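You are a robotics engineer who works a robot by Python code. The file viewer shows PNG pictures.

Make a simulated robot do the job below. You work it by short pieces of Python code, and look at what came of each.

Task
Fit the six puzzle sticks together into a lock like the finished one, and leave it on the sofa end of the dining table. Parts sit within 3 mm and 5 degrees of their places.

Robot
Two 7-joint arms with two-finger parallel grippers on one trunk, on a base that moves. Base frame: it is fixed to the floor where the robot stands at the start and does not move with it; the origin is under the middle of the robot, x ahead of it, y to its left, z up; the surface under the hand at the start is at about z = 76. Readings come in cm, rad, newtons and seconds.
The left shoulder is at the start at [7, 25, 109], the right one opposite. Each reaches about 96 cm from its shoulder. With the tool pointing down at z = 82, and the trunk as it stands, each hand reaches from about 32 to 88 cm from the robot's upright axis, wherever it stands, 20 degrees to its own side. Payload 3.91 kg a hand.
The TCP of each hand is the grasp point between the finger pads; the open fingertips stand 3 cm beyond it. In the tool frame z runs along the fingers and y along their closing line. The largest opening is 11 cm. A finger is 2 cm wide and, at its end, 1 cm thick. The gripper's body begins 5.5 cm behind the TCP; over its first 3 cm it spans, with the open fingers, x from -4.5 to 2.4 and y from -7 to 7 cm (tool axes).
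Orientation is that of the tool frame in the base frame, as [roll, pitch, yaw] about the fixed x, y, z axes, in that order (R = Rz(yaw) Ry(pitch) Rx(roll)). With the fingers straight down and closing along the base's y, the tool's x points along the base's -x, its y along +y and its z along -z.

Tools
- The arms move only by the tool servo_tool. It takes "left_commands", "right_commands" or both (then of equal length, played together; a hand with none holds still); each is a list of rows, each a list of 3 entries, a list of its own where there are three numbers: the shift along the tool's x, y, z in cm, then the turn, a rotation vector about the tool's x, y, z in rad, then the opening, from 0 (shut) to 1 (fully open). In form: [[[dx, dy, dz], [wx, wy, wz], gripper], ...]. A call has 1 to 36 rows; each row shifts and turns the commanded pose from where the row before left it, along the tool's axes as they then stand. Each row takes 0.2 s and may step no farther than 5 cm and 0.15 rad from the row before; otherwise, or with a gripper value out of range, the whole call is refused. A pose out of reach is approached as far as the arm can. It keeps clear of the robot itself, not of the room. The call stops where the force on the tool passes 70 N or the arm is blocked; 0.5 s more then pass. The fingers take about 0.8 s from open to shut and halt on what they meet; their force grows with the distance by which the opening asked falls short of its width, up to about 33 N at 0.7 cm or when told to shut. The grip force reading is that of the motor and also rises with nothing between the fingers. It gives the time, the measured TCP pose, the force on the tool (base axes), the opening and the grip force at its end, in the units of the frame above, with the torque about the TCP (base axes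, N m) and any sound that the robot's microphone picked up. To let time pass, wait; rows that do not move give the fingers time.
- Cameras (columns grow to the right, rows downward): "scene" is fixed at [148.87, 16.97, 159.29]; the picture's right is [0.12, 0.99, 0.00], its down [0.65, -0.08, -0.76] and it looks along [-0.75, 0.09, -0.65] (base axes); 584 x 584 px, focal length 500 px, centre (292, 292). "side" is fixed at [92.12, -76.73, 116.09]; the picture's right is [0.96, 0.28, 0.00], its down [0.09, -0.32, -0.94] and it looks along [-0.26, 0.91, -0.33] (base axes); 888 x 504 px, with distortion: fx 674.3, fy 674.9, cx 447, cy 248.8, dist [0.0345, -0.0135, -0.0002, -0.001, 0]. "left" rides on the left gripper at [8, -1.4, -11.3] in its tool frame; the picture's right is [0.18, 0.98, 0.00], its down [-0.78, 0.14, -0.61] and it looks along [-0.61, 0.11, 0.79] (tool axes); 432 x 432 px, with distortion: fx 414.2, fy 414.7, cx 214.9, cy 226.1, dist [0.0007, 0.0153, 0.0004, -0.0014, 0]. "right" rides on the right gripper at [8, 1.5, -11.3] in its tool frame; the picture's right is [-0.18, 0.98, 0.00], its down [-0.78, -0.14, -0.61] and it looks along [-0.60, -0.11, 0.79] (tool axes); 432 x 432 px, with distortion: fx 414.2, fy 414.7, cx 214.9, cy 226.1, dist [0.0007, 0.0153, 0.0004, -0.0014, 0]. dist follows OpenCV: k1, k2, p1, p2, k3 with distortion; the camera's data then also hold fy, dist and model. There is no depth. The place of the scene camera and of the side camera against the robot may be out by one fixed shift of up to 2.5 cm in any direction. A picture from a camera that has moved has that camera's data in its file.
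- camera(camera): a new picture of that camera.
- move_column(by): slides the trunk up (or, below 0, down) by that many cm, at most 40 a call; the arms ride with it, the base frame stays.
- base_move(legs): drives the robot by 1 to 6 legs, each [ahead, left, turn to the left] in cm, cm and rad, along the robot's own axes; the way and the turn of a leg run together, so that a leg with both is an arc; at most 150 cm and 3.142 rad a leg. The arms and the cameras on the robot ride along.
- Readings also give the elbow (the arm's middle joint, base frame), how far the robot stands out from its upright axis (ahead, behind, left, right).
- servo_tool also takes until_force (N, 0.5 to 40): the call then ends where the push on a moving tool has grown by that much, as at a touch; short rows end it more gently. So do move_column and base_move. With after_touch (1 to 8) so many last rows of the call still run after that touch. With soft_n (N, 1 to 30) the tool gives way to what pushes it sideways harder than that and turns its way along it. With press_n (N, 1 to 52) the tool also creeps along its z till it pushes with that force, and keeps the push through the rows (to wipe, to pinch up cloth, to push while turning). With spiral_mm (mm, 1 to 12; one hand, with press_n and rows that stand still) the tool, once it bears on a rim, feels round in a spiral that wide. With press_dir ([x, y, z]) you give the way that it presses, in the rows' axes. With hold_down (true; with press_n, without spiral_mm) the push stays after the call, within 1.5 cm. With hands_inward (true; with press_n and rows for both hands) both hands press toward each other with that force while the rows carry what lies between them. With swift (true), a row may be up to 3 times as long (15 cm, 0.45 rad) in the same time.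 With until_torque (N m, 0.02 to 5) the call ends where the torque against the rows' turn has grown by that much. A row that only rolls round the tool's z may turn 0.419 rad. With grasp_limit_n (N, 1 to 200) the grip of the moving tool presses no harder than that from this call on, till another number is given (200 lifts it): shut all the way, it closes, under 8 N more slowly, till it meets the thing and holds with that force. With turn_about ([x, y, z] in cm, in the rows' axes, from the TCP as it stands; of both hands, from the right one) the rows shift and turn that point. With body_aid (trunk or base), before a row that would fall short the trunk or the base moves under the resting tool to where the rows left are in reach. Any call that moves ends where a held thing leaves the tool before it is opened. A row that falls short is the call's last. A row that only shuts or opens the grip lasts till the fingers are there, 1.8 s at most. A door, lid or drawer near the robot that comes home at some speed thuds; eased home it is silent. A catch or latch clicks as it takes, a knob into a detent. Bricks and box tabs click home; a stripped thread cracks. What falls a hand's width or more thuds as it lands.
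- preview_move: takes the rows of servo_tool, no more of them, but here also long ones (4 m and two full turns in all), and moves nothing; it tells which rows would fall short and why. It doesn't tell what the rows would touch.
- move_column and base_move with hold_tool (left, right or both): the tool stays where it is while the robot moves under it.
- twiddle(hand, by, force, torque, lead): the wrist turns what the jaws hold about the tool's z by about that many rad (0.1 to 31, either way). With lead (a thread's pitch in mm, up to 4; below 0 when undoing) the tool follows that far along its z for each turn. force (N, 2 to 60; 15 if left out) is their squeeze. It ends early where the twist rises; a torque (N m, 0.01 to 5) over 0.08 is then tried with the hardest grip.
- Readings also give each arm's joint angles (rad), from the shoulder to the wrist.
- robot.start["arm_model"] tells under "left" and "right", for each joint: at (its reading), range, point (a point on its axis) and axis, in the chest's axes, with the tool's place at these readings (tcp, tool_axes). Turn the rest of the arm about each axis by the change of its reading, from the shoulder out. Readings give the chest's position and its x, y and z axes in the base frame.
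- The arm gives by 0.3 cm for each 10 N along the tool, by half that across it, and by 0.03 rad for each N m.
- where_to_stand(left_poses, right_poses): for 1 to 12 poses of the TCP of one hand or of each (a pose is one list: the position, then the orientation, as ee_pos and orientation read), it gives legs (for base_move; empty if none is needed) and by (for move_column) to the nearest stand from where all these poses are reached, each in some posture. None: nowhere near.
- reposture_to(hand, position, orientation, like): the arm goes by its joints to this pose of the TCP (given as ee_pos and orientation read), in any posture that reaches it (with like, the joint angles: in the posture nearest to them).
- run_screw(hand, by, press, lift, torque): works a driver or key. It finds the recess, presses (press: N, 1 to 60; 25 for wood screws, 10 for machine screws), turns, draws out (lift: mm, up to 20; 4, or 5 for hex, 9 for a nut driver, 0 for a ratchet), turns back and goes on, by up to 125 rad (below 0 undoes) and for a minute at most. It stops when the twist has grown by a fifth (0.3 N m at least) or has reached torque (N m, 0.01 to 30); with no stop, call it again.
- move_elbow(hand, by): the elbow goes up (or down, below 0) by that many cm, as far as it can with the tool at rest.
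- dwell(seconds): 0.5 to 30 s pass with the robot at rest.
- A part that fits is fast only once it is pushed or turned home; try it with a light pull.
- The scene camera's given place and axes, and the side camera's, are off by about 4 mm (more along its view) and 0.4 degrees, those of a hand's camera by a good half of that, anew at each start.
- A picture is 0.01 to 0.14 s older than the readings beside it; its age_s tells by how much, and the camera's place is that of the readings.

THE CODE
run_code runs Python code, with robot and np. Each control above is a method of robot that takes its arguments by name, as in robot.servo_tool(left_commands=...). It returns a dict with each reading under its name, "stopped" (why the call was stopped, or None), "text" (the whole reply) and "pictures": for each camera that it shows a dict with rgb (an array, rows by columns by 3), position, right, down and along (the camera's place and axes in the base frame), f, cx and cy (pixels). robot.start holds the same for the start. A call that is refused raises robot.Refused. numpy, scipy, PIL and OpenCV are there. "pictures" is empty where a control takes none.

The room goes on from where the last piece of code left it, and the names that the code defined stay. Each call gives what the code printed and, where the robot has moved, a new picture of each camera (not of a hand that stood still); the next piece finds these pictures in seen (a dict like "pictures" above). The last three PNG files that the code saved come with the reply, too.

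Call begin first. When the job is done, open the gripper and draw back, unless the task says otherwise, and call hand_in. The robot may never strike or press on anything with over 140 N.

Request:
begin()

```text
The code runs in /workdir/runs/start0.
time: 0.0
left_ee_pos: [49.5, 40.77, 105.67]
left_orientation: [3.141, 0.0, -3.141]
left_ft_force: [-0.6, 0.1, 0.5]
left_moment: [-0.02, 0.0, -0.02]
left_grip_width: 11.02
left_gripper_force: 0.2
left_joint angles: [-0.387, 2.117, 0.501, 1.915, 2.061, -1.452, 0.557]
left_elbow: [16.77, 58.79, 128.28]
right_ee_pos: [57.1, -5.55, 107.99]
right_orientation: [3.141, 0.0, 3.141]
right_ft_force: [-0.5, 0.3, -0.3]
right_moment: [0.01, 0.02, -0.02]
right_grip_width: 11.01
right_gripper_force: 0.1
right_joint angles: [1.726, 0.389, -1.304, 1.607, -1.41, 1.887, -1.88]
right_elbow: [43.94, -38.27, 115.71]
trunk travel left (down, up): [-52.5, 41.5]
robot x, y, heading: [-0.21, -0.13, -0.002]
stands out: [62.1, 29.0, 67.5, 45.9]
chest position: [0.43, 0.02, 108.9]
chest axes: [[1.0, 0.0, -0.0036], [0.0, 1.0, -0.0012], [0.0036, 0.0012, 1.0]]
at 0 s; pictures: scene, right, left, side
```

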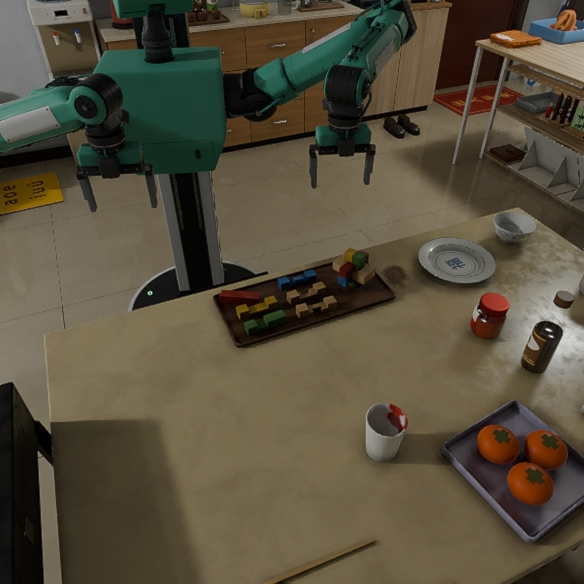

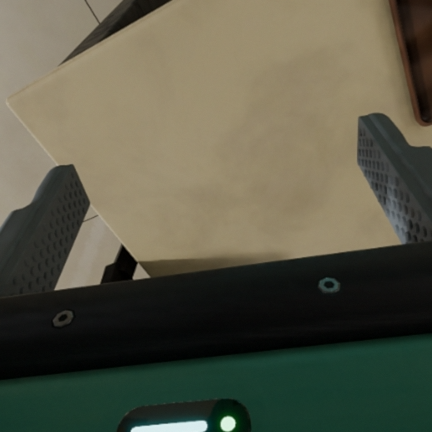

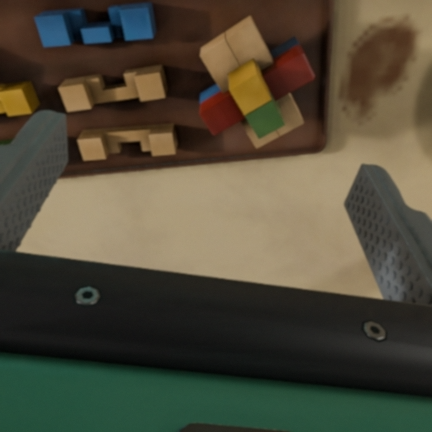

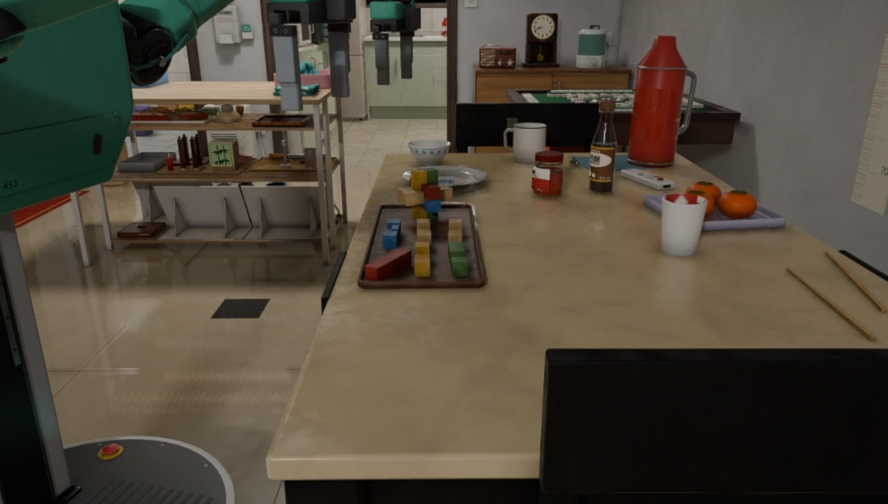

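```python
import numpy as np, cv2, os
from PIL import Image
print(robot.start.keys())
print(robot.start['text'])
for k,v in robot.start['pictures'].items():
    print(k,{a:(b if a!='rgb' else b.shape) for a,b in v.items()})
print(robot.start['arm_model'])
def save(img,name,crop=None,scale=1):
    im=Image.fromarray(img)
    if crop: im=im.crop(crop)
    if scale!=1: im=im.resize((int(im.width*scale),int(im.height*scale)),Image.LANCZOS)
    im.save(name)
P=robot.start['pictures']
save(P['scene']['rgb'],'a.png',(200,230,420,360),5)
save(P['side']['rgb'],'b.png',(340,150,520,300),5)
save(P['left']['rgb'],'c.png',(0,0,340,200),3)
print(os.getcwd())
```

```text
dict_keys(['stopped', 'text', 'time', 'left_ee_pos', 'left_orientation', 'left_ft_force', 'left_moment', 'left_grip_width', 'left_gripper_force', 'left_joint angles', 'left_elbow', 'right_ee_pos', 'right_orientation', 'right_ft_force', 'right_moment', 'right_grip_width', 'right_gripper_force', 'right_joint angles', 'right_elbow', 'trunk travel left (down, up)', 'robot x, y, heading', 'stands out', 'chest position', 'chest axes', 'pictures', 'arm_model'])
time: 0.0
left_ee_pos: [49.5, 40.77, 105.67]
left_orientation: [3.141, 0.0, -3.141]
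left_ft_force: [-0.6, 0.1, 0.5]
left_moment: [-0.02, 0.0, -0.02]
left_grip_width: 11.02
left_gripper_force: 0.2
left_joint angles: [-0.387, 2.117, 0.501, 1.915, 2.061, -1.452, 0.557]
left_elbow: [16.77, 58.79, 128.28]
right_ee_pos: [57.1, -5.55, 107.99]
right_orientation: [3.141, 0.0, 3.141]
right_ft_force: [-0.5, 0.3, -0.3]
right_moment: [0.01, 0.02, -0.02]
right_grip_width: 11.01
right_gripper_force: 0.1
right_joint angles: [1.726, 0.389, -1.304, 1.607, -1.41, 1.887, -1.88]
right_elbow: [43.94, -38.27, 115.71]
trunk travel left (down, up): [-52.5, 41.5]
robot x, y, heading: [-0.21, -0.13, -0.002]
stands out: [62.1, 29.0, 67.5, 45.9]
chest position: [0.43, 0.02, 108.9]
chest axes: [[1.0, 0.0, -0.0036], [0.0, 1.0, -0.0012], [0.0036, 0.0012, 1.0]]
scene {'position': array([148.87,  16.97, 159.29]), 'right': array([0.1161, 0.9932, 0.    ]), 'down': array([ 0.6473, -0.0757, -0.7584]), 'along': array([-0.7533,  0.088 , -0.6518]), 'f': 499.8, 'cx': 292.0, 'cy': 292.0, 'age_s': 0.098, 'rgb': (584, 584, 3)}
right {'position': array([ 49.27,  -3.89, 119.47]), 'right': array([ 1.787e-01,  9.839e-01, -5.000e-04]), 'down': array([ 0.7761, -0.1406,  0.6148]), 'along': array([ 0.6048, -0.1102, -0.7887]), 'f': 414.2, 'cx': 214.9, 'cy': 226.1, 'fy': 414.7, 'dist': array([ 0.0007,  0.0153,  0.0004, -0.0014,  0.    ]), 'model': 'radial', 'age_s': 0.022, 'rgb': (432, 432, 3)}
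left {'position': array([ 41.51,  39.27, 116.93]), 'right': array([-0.1787,  0.9839, -0.002 ]), 'down': array([0.7754, 0.1422, 0.6153]), 'along': array([ 0.6057,  0.1084, -0.7883]), 'f': 414.2, 'cx': 214.9, 'cy': 226.1, 'fy': 414.7, 'dist': array([ 0.0007,  0.0153,  0.0004, -0.0014,  0.    ]), 'model': 'radial', 'age_s': 0.028, 'rgb': (432, 432, 3)}
side {'position': array([ 92.12, -76.73, 116.09]), 'right': array([0.9613, 0.2754, 0.    ]), 'down': array([ 0.0921, -0.3214, -0.9424]), 'along': array([-0.2596,  0.906 , -0.3343]), 'f': 674.3, 'cx': 447.0, 'cy': 248.8, 'fy': 674.9, 'dist': array([ 0.0345, -0.0135, -0.0002, -0.001 ,  0.    ]), 'model': 'radial', 'age_s': 0.089, 'rgb': (504, 888, 3)}
{'left': {'at': [-0.38694, 2.11743, 0.50091, 1.91463, 2.06141, -1.45194, 0.55589], 'range': [[-1.15192, 2.96706], [-0.40143, 2.56563], [-2.56563, 2.56563], [0.03491, 2.51327], [-2.86234, 2.86234], [-2.00713, 2.00713], [-3.00197, 3.00197]], 'point': [[6.6, 17.31, 0.08], [6.6, 24.87, 0.09], [8.93, 35.11, 5.88], [16.31, 58.52, 19.52], [27.33, 53.77, 19.12], [48.59, 40.61, 16.25], [48.62, 40.62, 10.75]], 'axis': [[0.0, -1.0, -0.0012], [0.9275, 0.0004, -0.3739], [-0.1944, -0.8537, -0.4831], [0.1652, 0.457, -0.874], [-0.8448, 0.5229, 0.1137], [-0.5268, -0.85, -0.0049], [-0.0068, -0.0016, 1.0]], 'slides': [False, False, False, False, False, False, False], 'tcp': [48.71, 40.64, -2.75], 'tool_axes': [[-1.0, -0.0011, -0.0068], [-0.0011, 1.0, 0.0016], [0.0068, 0.0016, -1.0]]}, 'right': {'at': [1.72648, 0.38956, -1.30394, 1.60675, -1.40988, 1.8867, -1.8792], 'range': [[-1.15192, 2.96706], [-0.40143, 2.56563], [-2.56563, 2.56563], [0.03491, 2.51327], [-2.86234, 2.86234], [-2.00713, 2.00713], [-3.00197, 3.00197]], 'point': [[6.6, -17.57, 0.04], [6.6, -25.13, 0.03], [17.56, -29.69, 1.78], [43.78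, -38.54, 6.52], [49.02, -28.52, 10.55], [56.24, -5.75, 18.46], [56.27, -5.74, 12.96]], 'axis': [[0.0, -1.0, -0.0012], [0.1587, 0.0012, -0.9873], [0.9134, -0.3799, 0.1463], [-0.2519, -0.2451, 0.9362], [0.2868, 0.905, 0.3141], [-0.9527, 0.3039, -0.0057], [0.0065, 0.0017, -1.0]], 'slides': [False, False, False, False, False, False, False], 'tcp': [56.36, -5.72, -0.54], 'tool_axes': [[-1.0, 0.0005, -0.0065], [0.0004, 1.0, 0.0017], [0.0065, 0.0017, -1.0]]}}
/workdir/runs/start0
at 0 s; pictures: a.png, b.png, c.png
```

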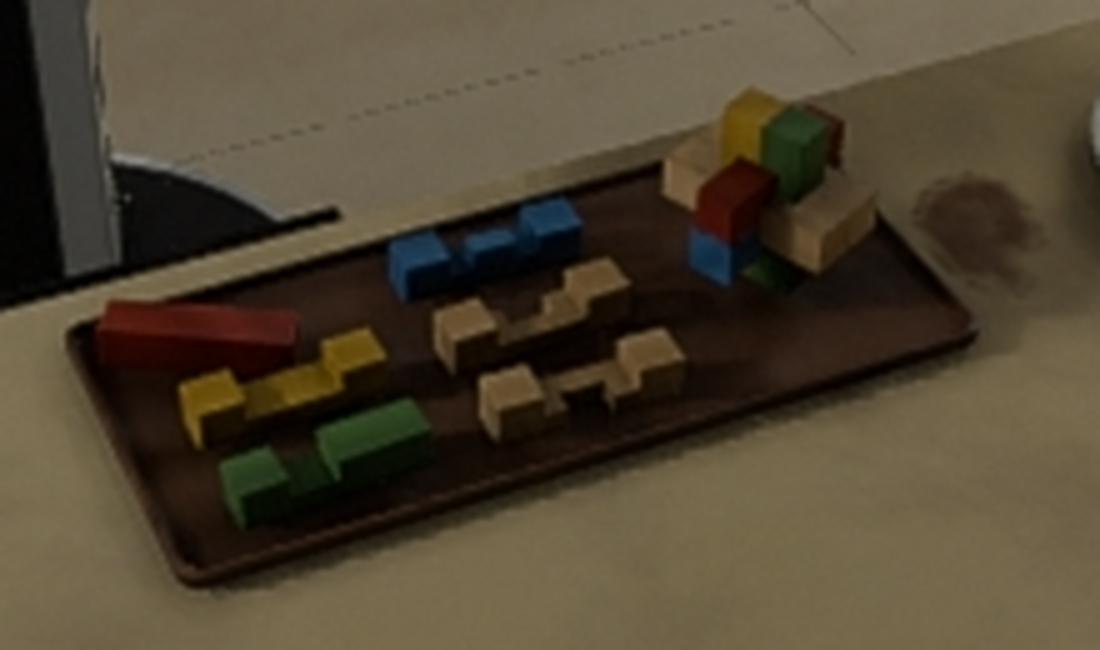

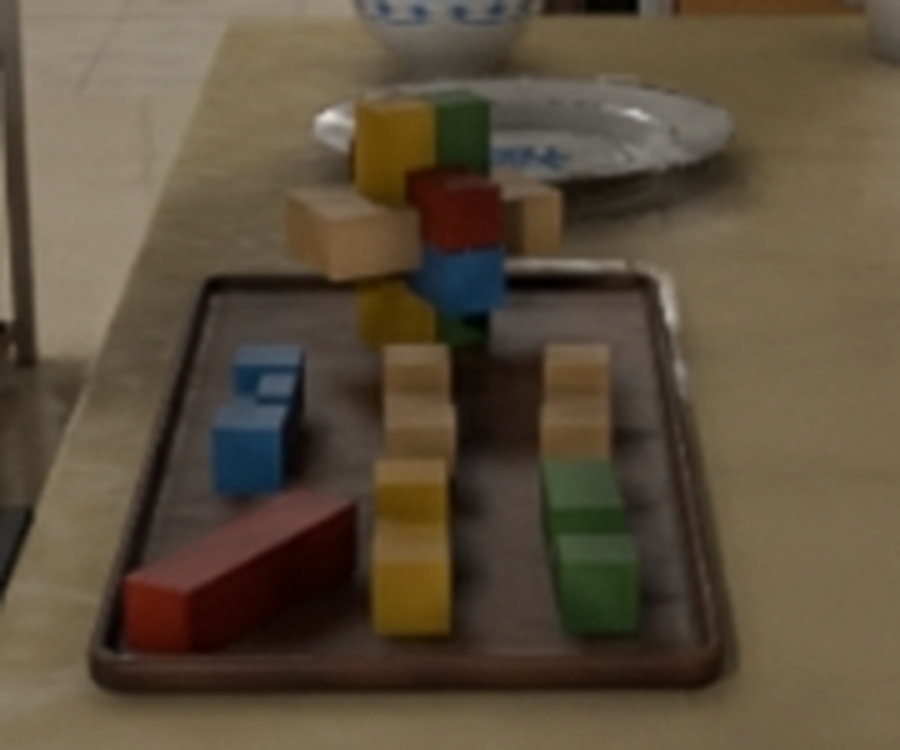

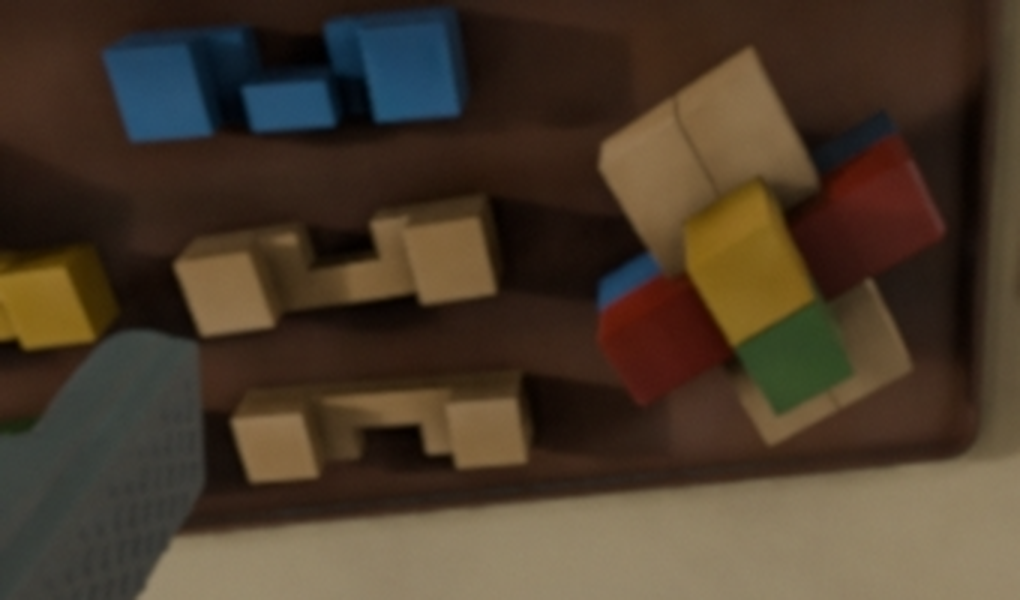

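```python
from scipy.spatial.transform import Rotation as Rot
np.set_printoptions(precision=3,suppress=True,linewidth=150)
ST={'last':robot.start}
def upd(r):
    if 'left_ee_pos' in r: ST['last']=r
    return r
def rpy2R(o): return Rot.from_euler('xyz',o).as_matrix()
def R2rpy(R): return Rot.from_matrix(R).as_euler('xyz')
def pose(h,r=None):
    r=r or ST['last']
    return np.array(r[h+'_ee_pos'],float), rpy2R(r[h+'_orientation'])
def Kmat(c): return np.array([[c['f'],0,c['cx']],[0,c.get('fy',c['f']),c['cy']],[0,0,1.]])
def camR(c):
    M=np.array([c['right'],c['down'],c['along']],float).T
    U,_,Vt=np.linalg.svd(M); return U@Vt
def ray(c,uv):
    d=np.array(c.get('dist',np.zeros(5)),float)
    p=cv2.undistortPoints(np.array([[uv]],float),Kmat(c),d)[0,0]
    v=camR(c)@np.array([p[0],p[1],1.]); return v/np.linalg.norm(v)
def onz(c,uv,z):
    v=ray(c,uv); o=np.array(c['position'],float); return o+v*(z-o[2])/v[2]
def proj(c,X):
    X=np.atleast_2d(np.array(X,float)); Xc=(X-np.array(c['position']))@camR(c)
    d=np.array(c.get('dist',np.zeros(5)),float)
    uv,_=cv2.projectPoints(Xc,np.zeros(3),np.zeros(3),Kmat(c),d); return uv[:,0]
def tri(obs):
    A=np.zeros((3,3));b=np.zeros(3)
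    for c,uv in obs:
        v=ray(c,uv);M=np.eye(3)-np.outer(v,v);A+=M;b+=M@np.array(c['position'])
    X=np.linalg.solve(A,b)
    return X,[np.linalg.norm(proj(c,X)[0]-uv) for c,uv in obs]
S=P['scene']
for n,uv in dict(corner=(45,335),edge2=(517,208),edge3=(57,583),tray1=(214,296),tray2=(238,347),tray3=(395,296)).items():
    print(n,onz(S,uv,76))
D=P['side']
for n,uv in dict(corner=(268,459),far=(385,154),tray1=(359,284),tray2=(486,284),r=(540,459)).items():
    print(n,onz(D,uv,76))
L=P['left']
for n,uv in dict(blueL=(55,30),blueR=(138,22),n1L=(75,96),n1R=(150,88),n2L=(92,146),n2R=(163,143)).items():
    print(n,onz(L,uv,79))
print(onz(P['right'],(7,101),76))
```

```text
corner [ 61.169 -30.581  76.   ]
edge2 [ 20.224 104.005  76.   ]
edge3 [116.039 -15.258  76.   ]
tray1 [51.855  8.413 76.   ]
tray2 [70.182 13.842 76.   ]
tray3 [57.179 53.955 76.   ]
corner [ 61.094 -29.752  76.   ]
far [ 20.561 106.911  76.   ]
tray1 [52.379 12.49  76.   ]
tray2 [71.298 17.899 76.   ]
r [ 85.805 -22.747  76.   ]
blueL [52.376 27.416 79.   ]
blueR [50.471 34.279 79.   ]
n1L [57.873 28.915 79.   ]
n1R [55.857 35.724 79.   ]
n2L [62.808 30.461 79.   ]
n2R [61.184 37.47  79.   ]
[ 61.864 -28.887  76.   ]
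at 0 s; pictures: none, as the robot has not moved
```

```python
GR={'left':1.0,'right':1.0}
def Rz(a): return Rot.from_euler('z',a).as_matrix()
def Ry(a): return Rot.from_euler('y',a).as_matrix()
def Rx(a): return Rot.from_euler('x',a).as_matrix()
RD=np.diag([-1.,1,-1])
def mkrows(p0,R0,p1,R1,g,step=4.0,rstep=0.13,n=None):
    rv=Rot.from_matrix(R0.T@R1).as_rotvec()
    if n is None: n=int(max(1,np.ceil(np.linalg.norm(p1-p0)/step),np.ceil(np.linalg.norm(rv)/rstep)))
    rows=[];R=R0.copy();dR=Rot.from_rotvec(rv/n).as_matrix()
    for i in range(n):
        rows.append([list(map(float,R.T@(p1-p0)/n)),list(map(float,rv/n)),float(g)]);R=R@dR
    return rows
def brief(r,h):
    print(h,'pos',r[h+'_ee_pos'],'ori',r[h+'_orientation'],'F',r[h+'_ft_force'],'M',r[h+'_moment'],'w',r[h+'_grip_width'],'gf',r[h+'_gripper_force'],'stop',r['stopped'],'t',r['time'])
def servo(h,rows,quiet=False,**kw):
    r=upd(robot.servo_tool(**{h+'_commands':rows},**kw))
    GR[h]=rows[-1][2]
    if not quiet: brief(r,h)
    return r
def goto(h,p=None,R=None,g=None,step=4.0,rstep=0.13,quiet=False,**kw):
    p0,R0=pose(h)
    p=p0 if p is None else np.array(p,float); R=R0 if R is None else R; g=GR[h] if g is None else g
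    rows=mkrows(p0,R0,p,R,g,step,rstep)
    while rows:
        r=servo(h,rows[:36],quiet=quiet or len(rows)>36,**kw);rows=rows[36:]
        if r['stopped']: 
            print('STOP',r['stopped']);break
    return r
def preview(h,p,R):
    p0,R0=pose(h)
    r=robot.preview_move(**{h+'_commands':mkrows(p0,R0,np.array(p,float),R,GR[h])[:36]})
    return r['text']
def cam(n):
    r=robot.camera(camera=n); return r['pictures'][n]
CAMP={'left':np.array([8,-1.4,-11.3]),'right':np.array([8,1.5,-11.3])}
CAMR={h:pose(h,robot.start)[1].T@camR(P[h]) for h in ('left','right')}
print(CAMR)
TH=np.radians(16.5)
print(preview('left',[58,27,96],Rz(TH)@RD))
r=goto('left',[58,27,96],Rz(TH)@RD)
print(r['text'])
```

```text
{'left': array([[ 0.178, -0.775, -0.606],
       [ 0.984,  0.142,  0.108],
       [ 0.003, -0.615,  0.788]]), 'right': array([[-0.178, -0.776, -0.605],
       [ 0.984, -0.14 , -0.11 ],
       [ 0.001, -0.615,  0.789]])}
every row is in reach
left pos [57.95, 27.26, 96.06] ori [-3.139, 0.002, -2.856] F [0.0, -0.2, 0.5] M [0.02, 0.01, -0.01] w 11.02 gf 0.1 stop None t 2.2
time: 2.2
left_ee_pos: [57.95, 27.26, 96.06]
left_orientation: [-3.139, 0.002, -2.856]
left_ft_force: [0.0, -0.2, 0.5]
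left_moment: [0.02, 0.01, -0.01]
left_grip_width: 11.02
left_gripper_force: 0.1
left_joint angles: [-0.838, 2.445, 0.714, 1.805, 2.059, -1.162, 1.054]
left_elbow: [31.51, 49.69, 128.99]
right_ee_pos: [57.11, -5.57, 108.01]
right_orientation: [-3.141, -0.002, 3.141]
right_ft_force: [0.1, -0.1, -0.4]
right_moment: [0.0, -0.01, -0.01]
right_grip_width: 11.01
right_gripper_force: 0.0
right_joint angles: [1.726, 0.389, -1.304, 1.607, -1.408, 1.887, -1.878]
right_elbow: [43.94, -38.27, 115.71]
left joints allow a turn about the tool's z of: [4.014, -1.92]
trunk travel left (down, up): [-52.5, 41.5]
robot x, y, heading: [-0.21, -0.13, -0.002]
stands out: [63.7, 29.0, 58.5, 46.0]
chest position: [0.48, -0.03, 108.95]
chest axes: [[1.0, -0.0001, -0.0041], [0.0001, 1.0, -0.0007], [0.0041, 0.0007, 1.0]]
at 2 s; pictures: scene, left, side
```

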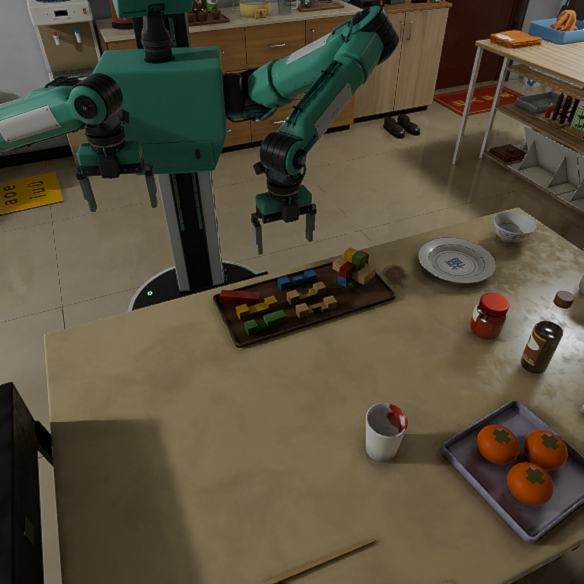

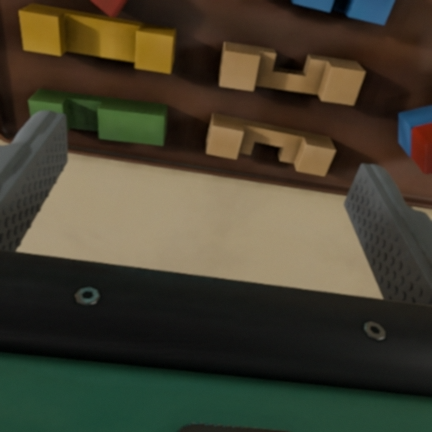

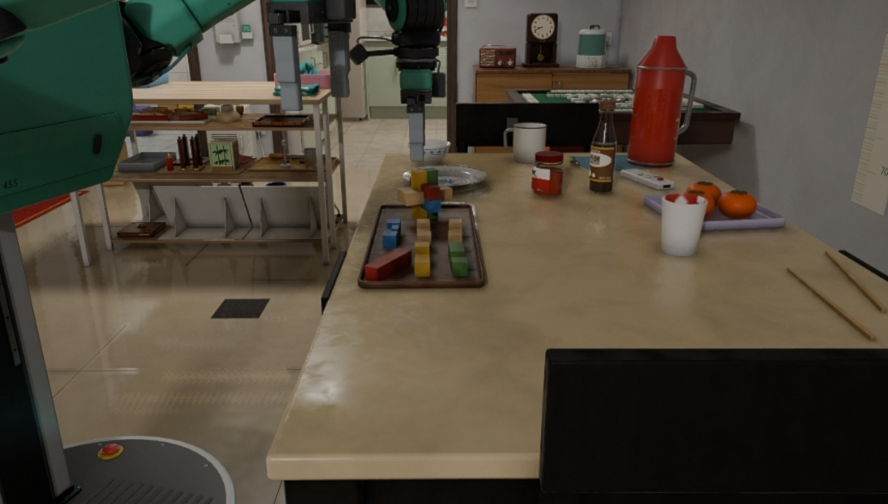

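```python
V={}
V['l0']=P['left'];V['l1']=seen['left']
RT=Rz(TH)@RD
ex=Rz(TH)[:,0];ey=Rz(TH)[:,1];ez=np.array([0,0,1.])
def snap(h,name,scale=2.5,crop=(0,0,432,300)):
    c=cam(h);V[name]=c;save(c['rgb'],name+'.png',crop,scale);return c
goto('left',[54,31.5,89],RT);snap('left','l2')
goto('left',[57.5,19,89],RT);snap('left','l3')
goto('left',[63,34,88],RT);snap('left','l4')
```

```text
left pos [54.2, 31.02, 89.16] ori [-3.139, 0.002, -2.856] F [-0.3, 0.1, 0.2] M [0.01, 0.02, -0.02] w 11.02 gf 0.1 stop None t 3.4
left pos [57.46, 18.84, 88.94] ori [3.134, -0.004, -2.853] F [-0.1, -0.1, 1.0] M [0.0, -0.03, 0.01] w 11.02 gf 0.1 stop None t 4.7
left pos [62.95, 34.45, 87.89] ori [3.141, 0.001, -2.852] F [0.1, 0.1, 0.9] M [0.02, -0.01, -0.05] w 11.02 gf 0.1 stop None t 6.3
at 6 s; pictures: scene, left, side, l2.png, l3.png, l4.png
```

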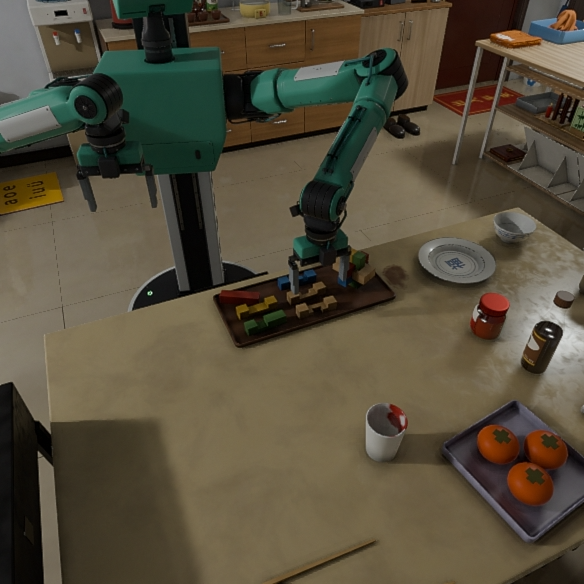

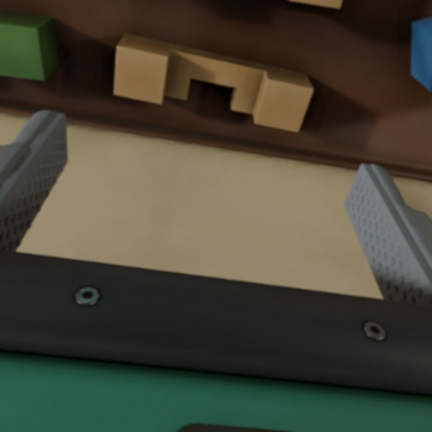

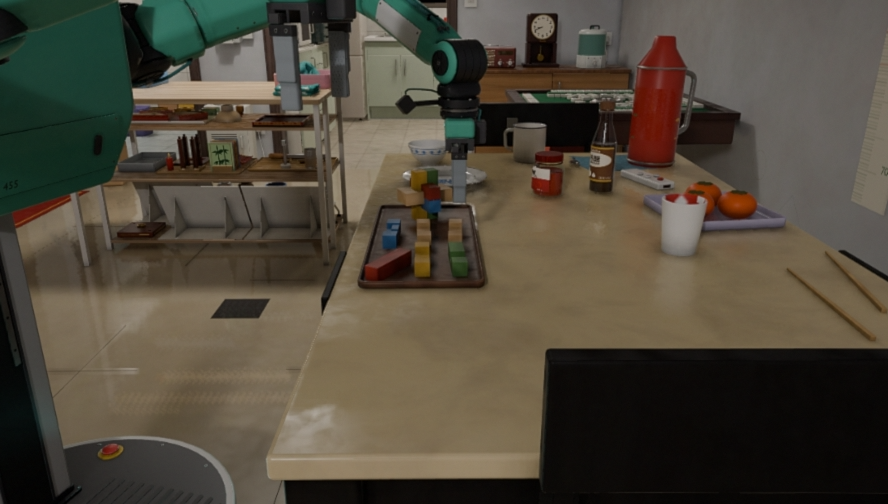

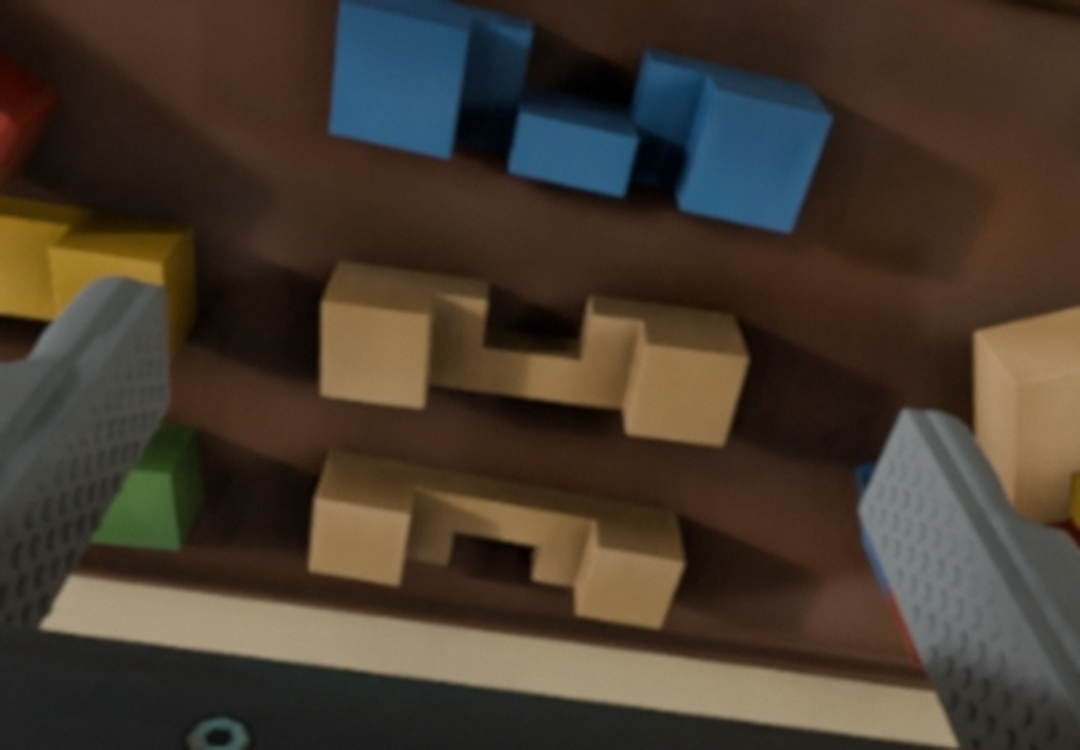

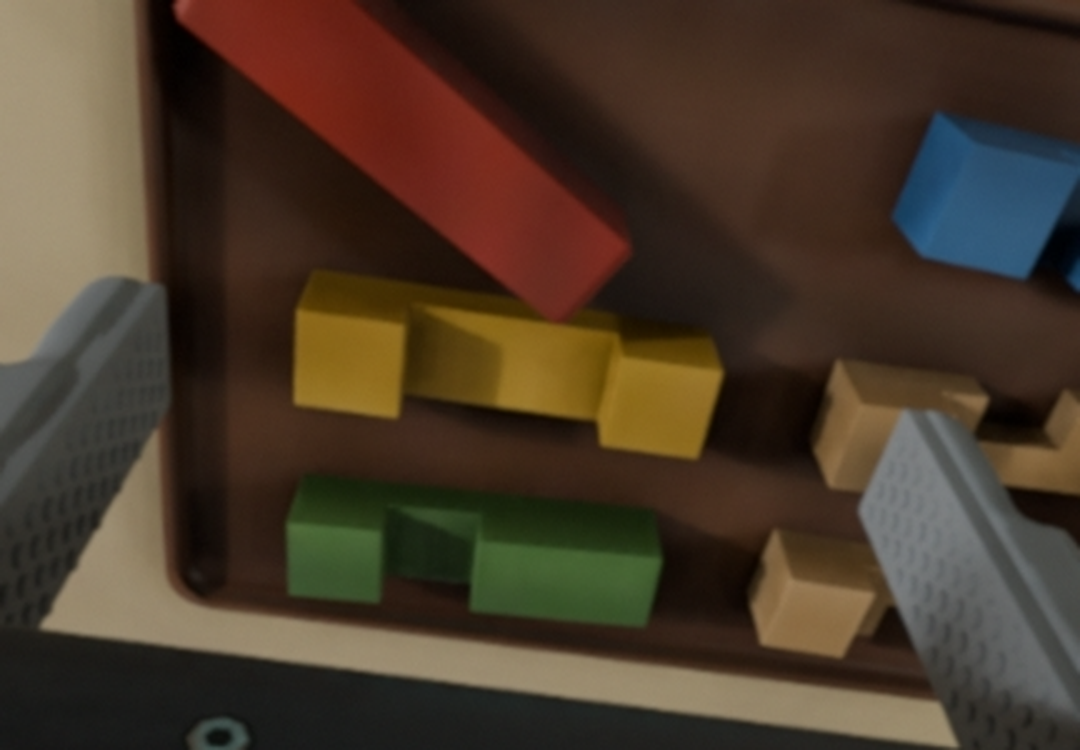

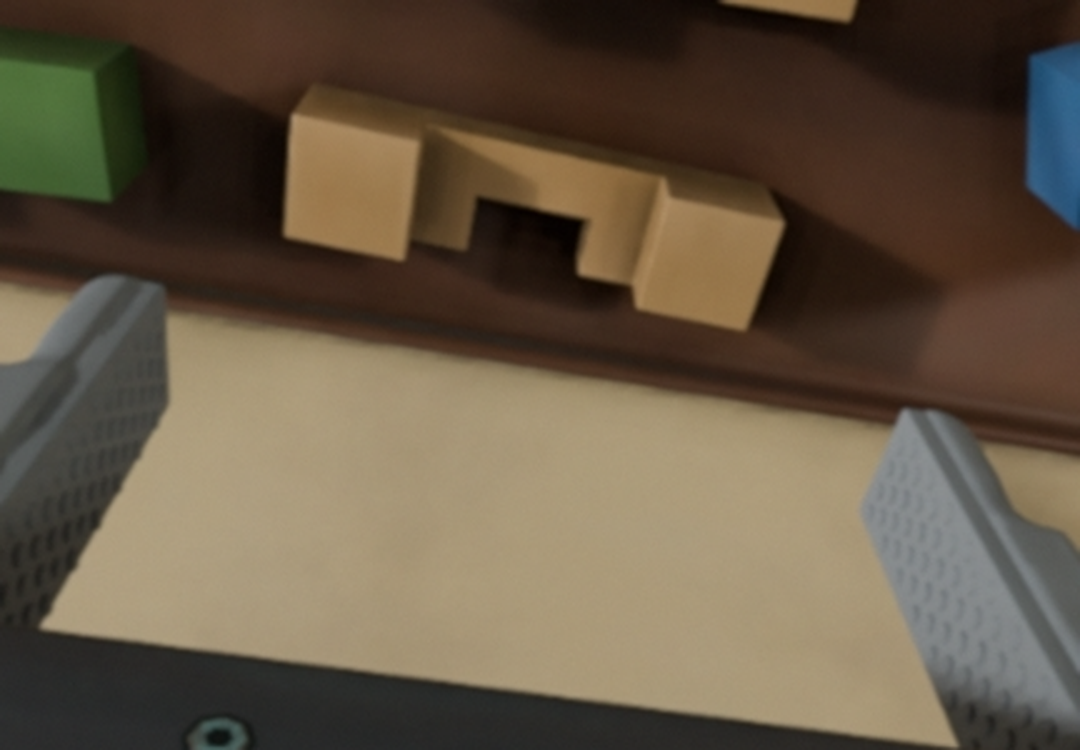

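```python
import time
Z=lambda h,n=1:[[[0,0,0],[0,0,0],GR[h]]]*n
print(V['l4']['position'], pose('left')[0]+pose('left')[1]@CAMP['left'])
r=robot.camera(camera='left');print(r['text'])
r=upd(robot.dwell(seconds=0.5));brief(r,'left')
servo('left',Z('left',2))
p0,R0=pose('left')
servo('left',[[[0,0,-3],[0,0,0],1]]);print(p0+R0@[0,0,-3])
r=upd(robot.dwell(seconds=0.5));brief(r,'left')
servo('left',[[[0,-4,0],[0,0,0],1]]+Z('left',3));print(p0+R0@[0,-4,-3])
r=upd(robot.dwell(seconds=0.5));brief(r,'left')
for i in range(6):
    servo('left',[[[0,0.05,0],[0,0,0],1]]+Z('left',2))
for i in range(4):
    servo('left',[[[0.05,0,0],[0,0,0],1]]+Z('left',2))
```

```text
[55.5  30.65 99.18] [55.674 30.814 99.181]
taken
left pos [62.95, 34.46, 87.85] ori [3.141, 0.002, -2.852] F [0.3, -0.7, -0.1] M [0.01, 0.04, -0.01] w 11.02 gf 0.0 stop None t 6.8
left pos [62.95, 34.45, 87.85] ori [3.141, 0.002, -2.852] F [0.2, -1.2, -0.2] M [-0.02, -0.01, 0.03] w 11.02 gf 0.2 stop None t 7.3
left pos [62.88, 34.39, 91.07] ori [3.141, 0.002, -2.852] F [-0.3, 0.3, -0.3] M [-0.02, -0.01, 0.01] w 11.02 gf 0.1 stop None t 8.0
[62.945 34.447 90.85 ]
left pos [62.9, 34.41, 91.02] ori [3.141, 0.002, -2.852] F [0.2, 1.4, 0.1] M [0.02, 0.0, -0.03] w 11.02 gf 0.0 stop None t 8.5
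left pos [64.01, 30.53, 91.01] ori [-3.14, 0.001, -2.851] F [-0.8, -0.1, 0.5] M [0.05, 0.01, 0.01] w 11.02 gf 0.1 stop None t 9.7
[64.087 30.613 90.848]
left pos [64.01, 30.54, 91.01] ori [-3.14, 0.001, -2.851] F [0.0, -0.3, 0.2] M [0.0, 0.01, 0.03] w 11.02 gf 0.1 stop None t 10.2
left pos [63.99, 30.51, 90.96] ori [-3.14, 0.001, -2.851] F [0.0, -0.3, 0.6] M [0.02, 0.0, 0.01] w 11.02 gf 0.0 stop None t 11.4
left pos [64.0, 30.79, 90.94] ori [-3.14, 0.001, -2.851] F [0.9, -0.9, 0.0] M [0.0, 0.03, -0.01] w 11.02 gf 0.1 stop None t 12.1
left pos [63.88, 30.8, 91.1] ori [-3.14, 0.001, -2.851] F [-0.3, -0.3, -0.5] M [-0.03, -0.04, 0.0] w 11.02 gf 0.0 stop None t 12.8
left pos [63.91, 30.81, 91.0] ori [-3.14, 0.001, -2.851] F [0.7, 0.5, 0.0] M [0.01, -0.02, -0.02] w 11.02 gf 0.0 stop None t 13.5
left pos [63.77, 30.73, 90.98] ori [-3.14, 0.001, -2.851] F [-0.7, -0.2, -0.4] M [0.03, 0.02, -0.01] w 11.02 gf 0.1 stop None t 14.2
left pos [63.83, 30.91, 90.91] ori [-3.14, 0.001, -2.851] F [-1.1, 0.1, 0.3] M [-0.02, -0.02, 0.01] w 11.02 gf 0.1 stop None t 14.9
left pos [63.68, 30.83, 91.01] ori [-3.14, 0.001, -2.851] F [0.4, -0.8, 0.3] M [-0.01, -0.02, 0.0] w 11.02 gf 0.1 stop None t 15.6
left pos [63.68, 30.89, 91.0] ori [-3.14, 0.001, -2.851] F [0.1, 0.0, 0.5] M [-0.03, -0.01, 0.02] w 11.02 gf 0.1 stop None t 16.3
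left pos [63.68, 30.88, 91.01] ori [-3.14, 0.001, -2.851] F [-0.2, 0.3, 0.3] M [0.03, -0.01, -0.02] w 11.02 gf 0.1 stop None t 17.0
left pos [63.6, 30.78, 90.83] ori [-3.14, 0.001, -2.851] F [0.6, 0.2, -0.6] M [0.0, 0.01, 0.02] w 11.02 gf 0.1 stop None t 17.7
at 18 s; pictures: scene, left, side
```

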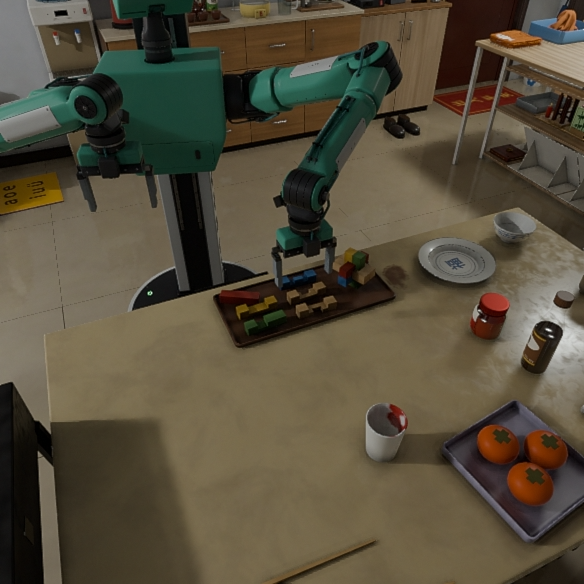

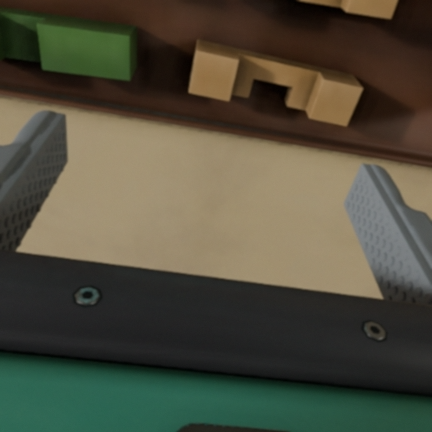

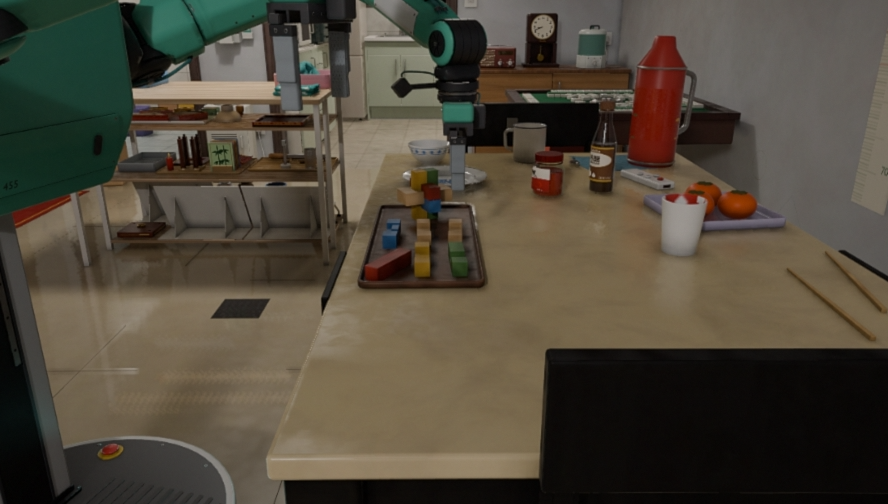

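```python
CMD={}
CMD['right']=(np.array([57.1,-5.56,108.0]),RD.copy())
CMD['left']=(np.array([63.66,30.85,90.95]),rpy2R([np.pi,0,-2.852]))
LOG=[]
def advance(p,R,rows):
    p=p.copy();R=R.copy()
    for s,w,g in rows:
        p=p+R@np.array(s);R=R@Rot.from_rotvec(w).as_matrix()
    return p,R
def dev(h,r=None):
    p,R=pose(h,r);return p-CMD[h][0],Rot.from_matrix(R@CMD[h][1].T).as_rotvec()
def brief(r,h):
    d,w=dev(h,r)
    print(h,'cmd',CMD[h][0].round(2),'dev',d.round(2),w.round(3),'F',r[h+'_ft_force'],'M',r[h+'_moment'],'w',r[h+'_grip_width'],'gf',r[h+'_gripper_force'],'stop',r['stopped'])
def servo(h,rows,quiet=False,**kw):
    r=upd(robot.servo_tool(**{h+'_commands':rows},**kw))
    GR[h]=rows[-1][2]
    CMD[h]=advance(*CMD[h],rows)
    LOG.append((h,CMD[h],pose(h,r),r['stopped']))
    if not quiet or r['stopped']: brief(r,h)
    if r['stopped']: CMD[h]=pose(h,r)
    return r
def goto(h,p=None,R=None,g=None,step=3.0,rstep=0.12,quiet=False,settle=2,**kw):
    p0,R0=CMD[h]
    p=p0 if p is None else np.array(p,float); R=R0 if R is None else R; g=GR[h] if g is None else g
    rows=mkrows(p0,R0,p,R,g,step,rstep)+[[[0,0,0],[0,0,0],float(g)]]*settle
    while rows:
        r=servo(h,rows[:36],quiet=quiet or len(rows)>36,**kw);rows=rows[36:]
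        if r['stopped']: break
    return r
def preview(h,p,R,frm=None):
    p0,R0=CMD[h]
    r=robot.preview_move(**{h+'_commands':mkrows(p0,R0,np.array(p,float),R,GR[h])[:36]})
    return r['text']
def frame(z,x):
    z=np.array(z,float);z/=np.linalg.norm(z);x=np.array(x,float);x=x-z*(x@z);x/=np.linalg.norm(x)
    return np.array([x,np.cross(z,x),z]).T
def snap(h,name,scale=2.5,crop=(0,0,432,300),show=True):
    c=dict(cam(h));c['hand']=h
    if h in CMD: c['cmd']=CMD[h];c['meas']=pose(h)
    V[name]=c
    if show: save(c['rgb'],name+'.png',crop,scale)
    return c
Rl=frame([0.3,-1,0.25],[0,0,1])
print(preview('right',[55,-50,118],Rl))
Rl2=frame([0.3,-1,0.25],[0,0,-1])
print(preview('right',[55,-50,118],Rl2))
```

```text
right hand would fall short: row 9, 10, 11, 12, 13, 14, 15, 16, 17, 18, 19 (row 9: joint 6, 7 at its end (1 is at the shoulder); short by 0.9 cm and 0.052 rad; another posture of the arm reaches the last pose; with body_aid the robot looks for a place from which the rows are in reach)
right hand would fall short: row 15, 16, 17 (row 15: joint 3, 6 at its end (1 is at the shoulder); short by 0.3 cm and 0.017 rad; another posture of the arm reaches the last pose; with body_aid the robot looks for a place from which the rows are in reach)
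at 18 s; pictures: scene, side
```

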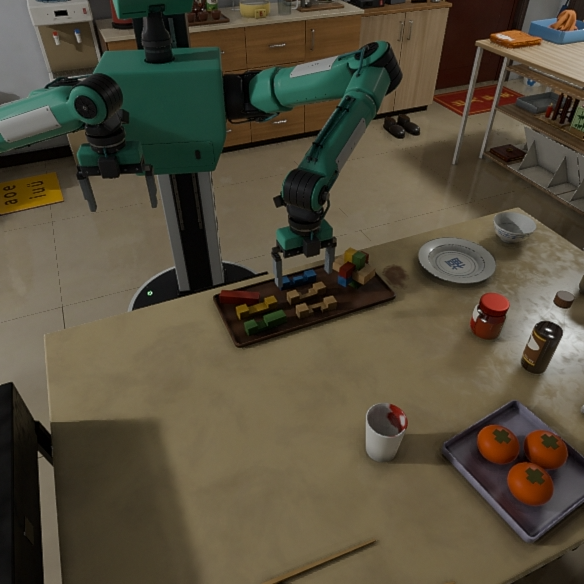

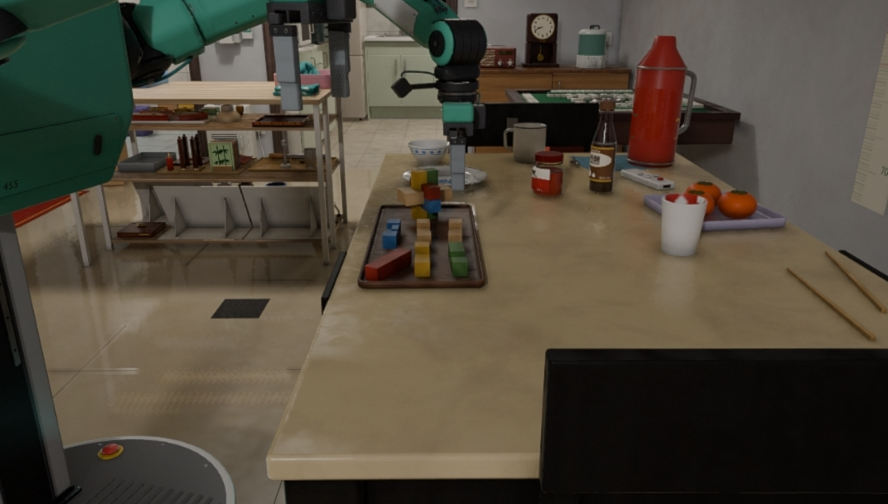

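```python
for p,z,x in [([58,-45,115],[0.4,-1,-0.3],[0,0,-1]),([58,-45,115],[0.6,-1,-0.4],[0,0,-1]),([60,-45,115],[1,-1,-0.3],[0,0,-1]),([60,-45,115],[1,-0.6,-0.1],[0.5,1,0]),([60,-40,112],[0.4,-1,-0.5],[0,0,-1])]:
    print(p,z,x,preview('right',p,frame(z,x)))
```

```text
[58, -45, 115] [0.4, -1, -0.3] [0, 0, -1] every row is in reach
[58, -45, 115] [0.6, -1, -0.4] [0, 0, -1] every row is in reach
[60, -45, 115] [1, -1, -0.3] [0, 0, -1] every row is in reach
[60, -45, 115] [1, -0.6, -0.1] [0.5, 1, 0] every row is in reach
[60, -40, 112] [0.4, -1, -0.5] [0, 0, -1] every row is in reach
at 18 s; pictures: scene, side
```

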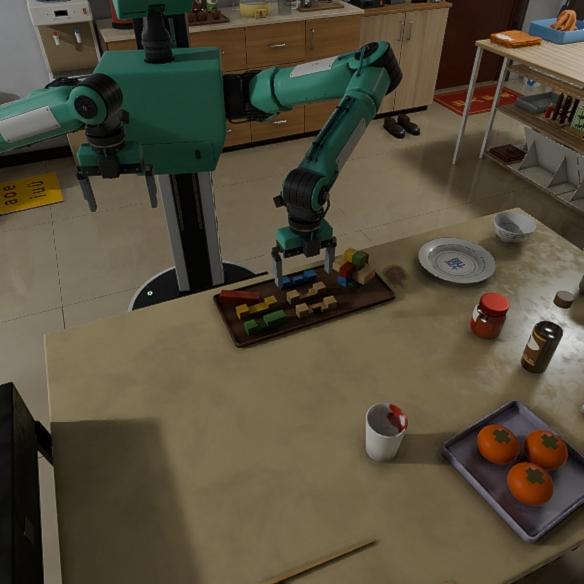

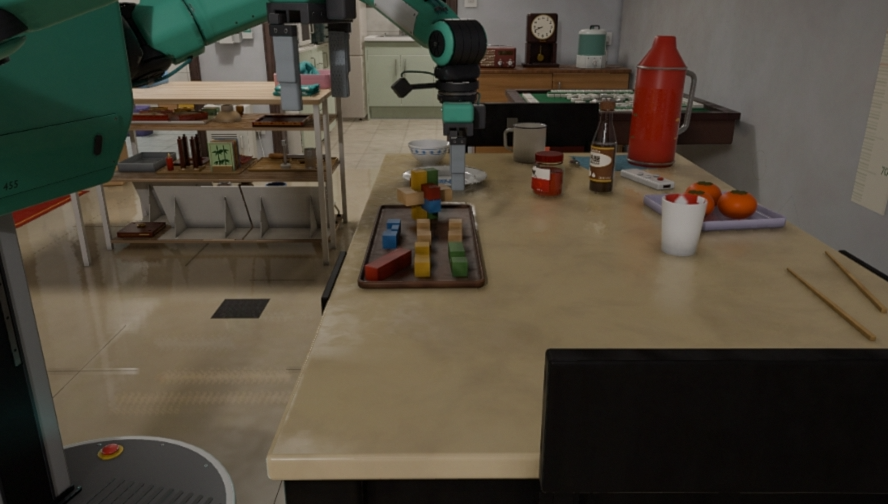

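```python
goto('right',[60,-40,115],frame([0.4,-1,-0.55],[0,0,-1]))
c=snap('right','r_sofa',show=False);save(c['rgb'][::-1,::-1].copy(),'sofa.png',None,2)
```

```text
right cmd [ 60. -40. 115.] dev [-0.11 -0.06 -0.08] [-0.001  0.003  0.005] F [-0.2, -0.1, 0.8] M [-0.03, 0.02, 0.01] w 11.01 gf 0.0 stop None
at 22 s; pictures: scene, right, side, sofa.png
```

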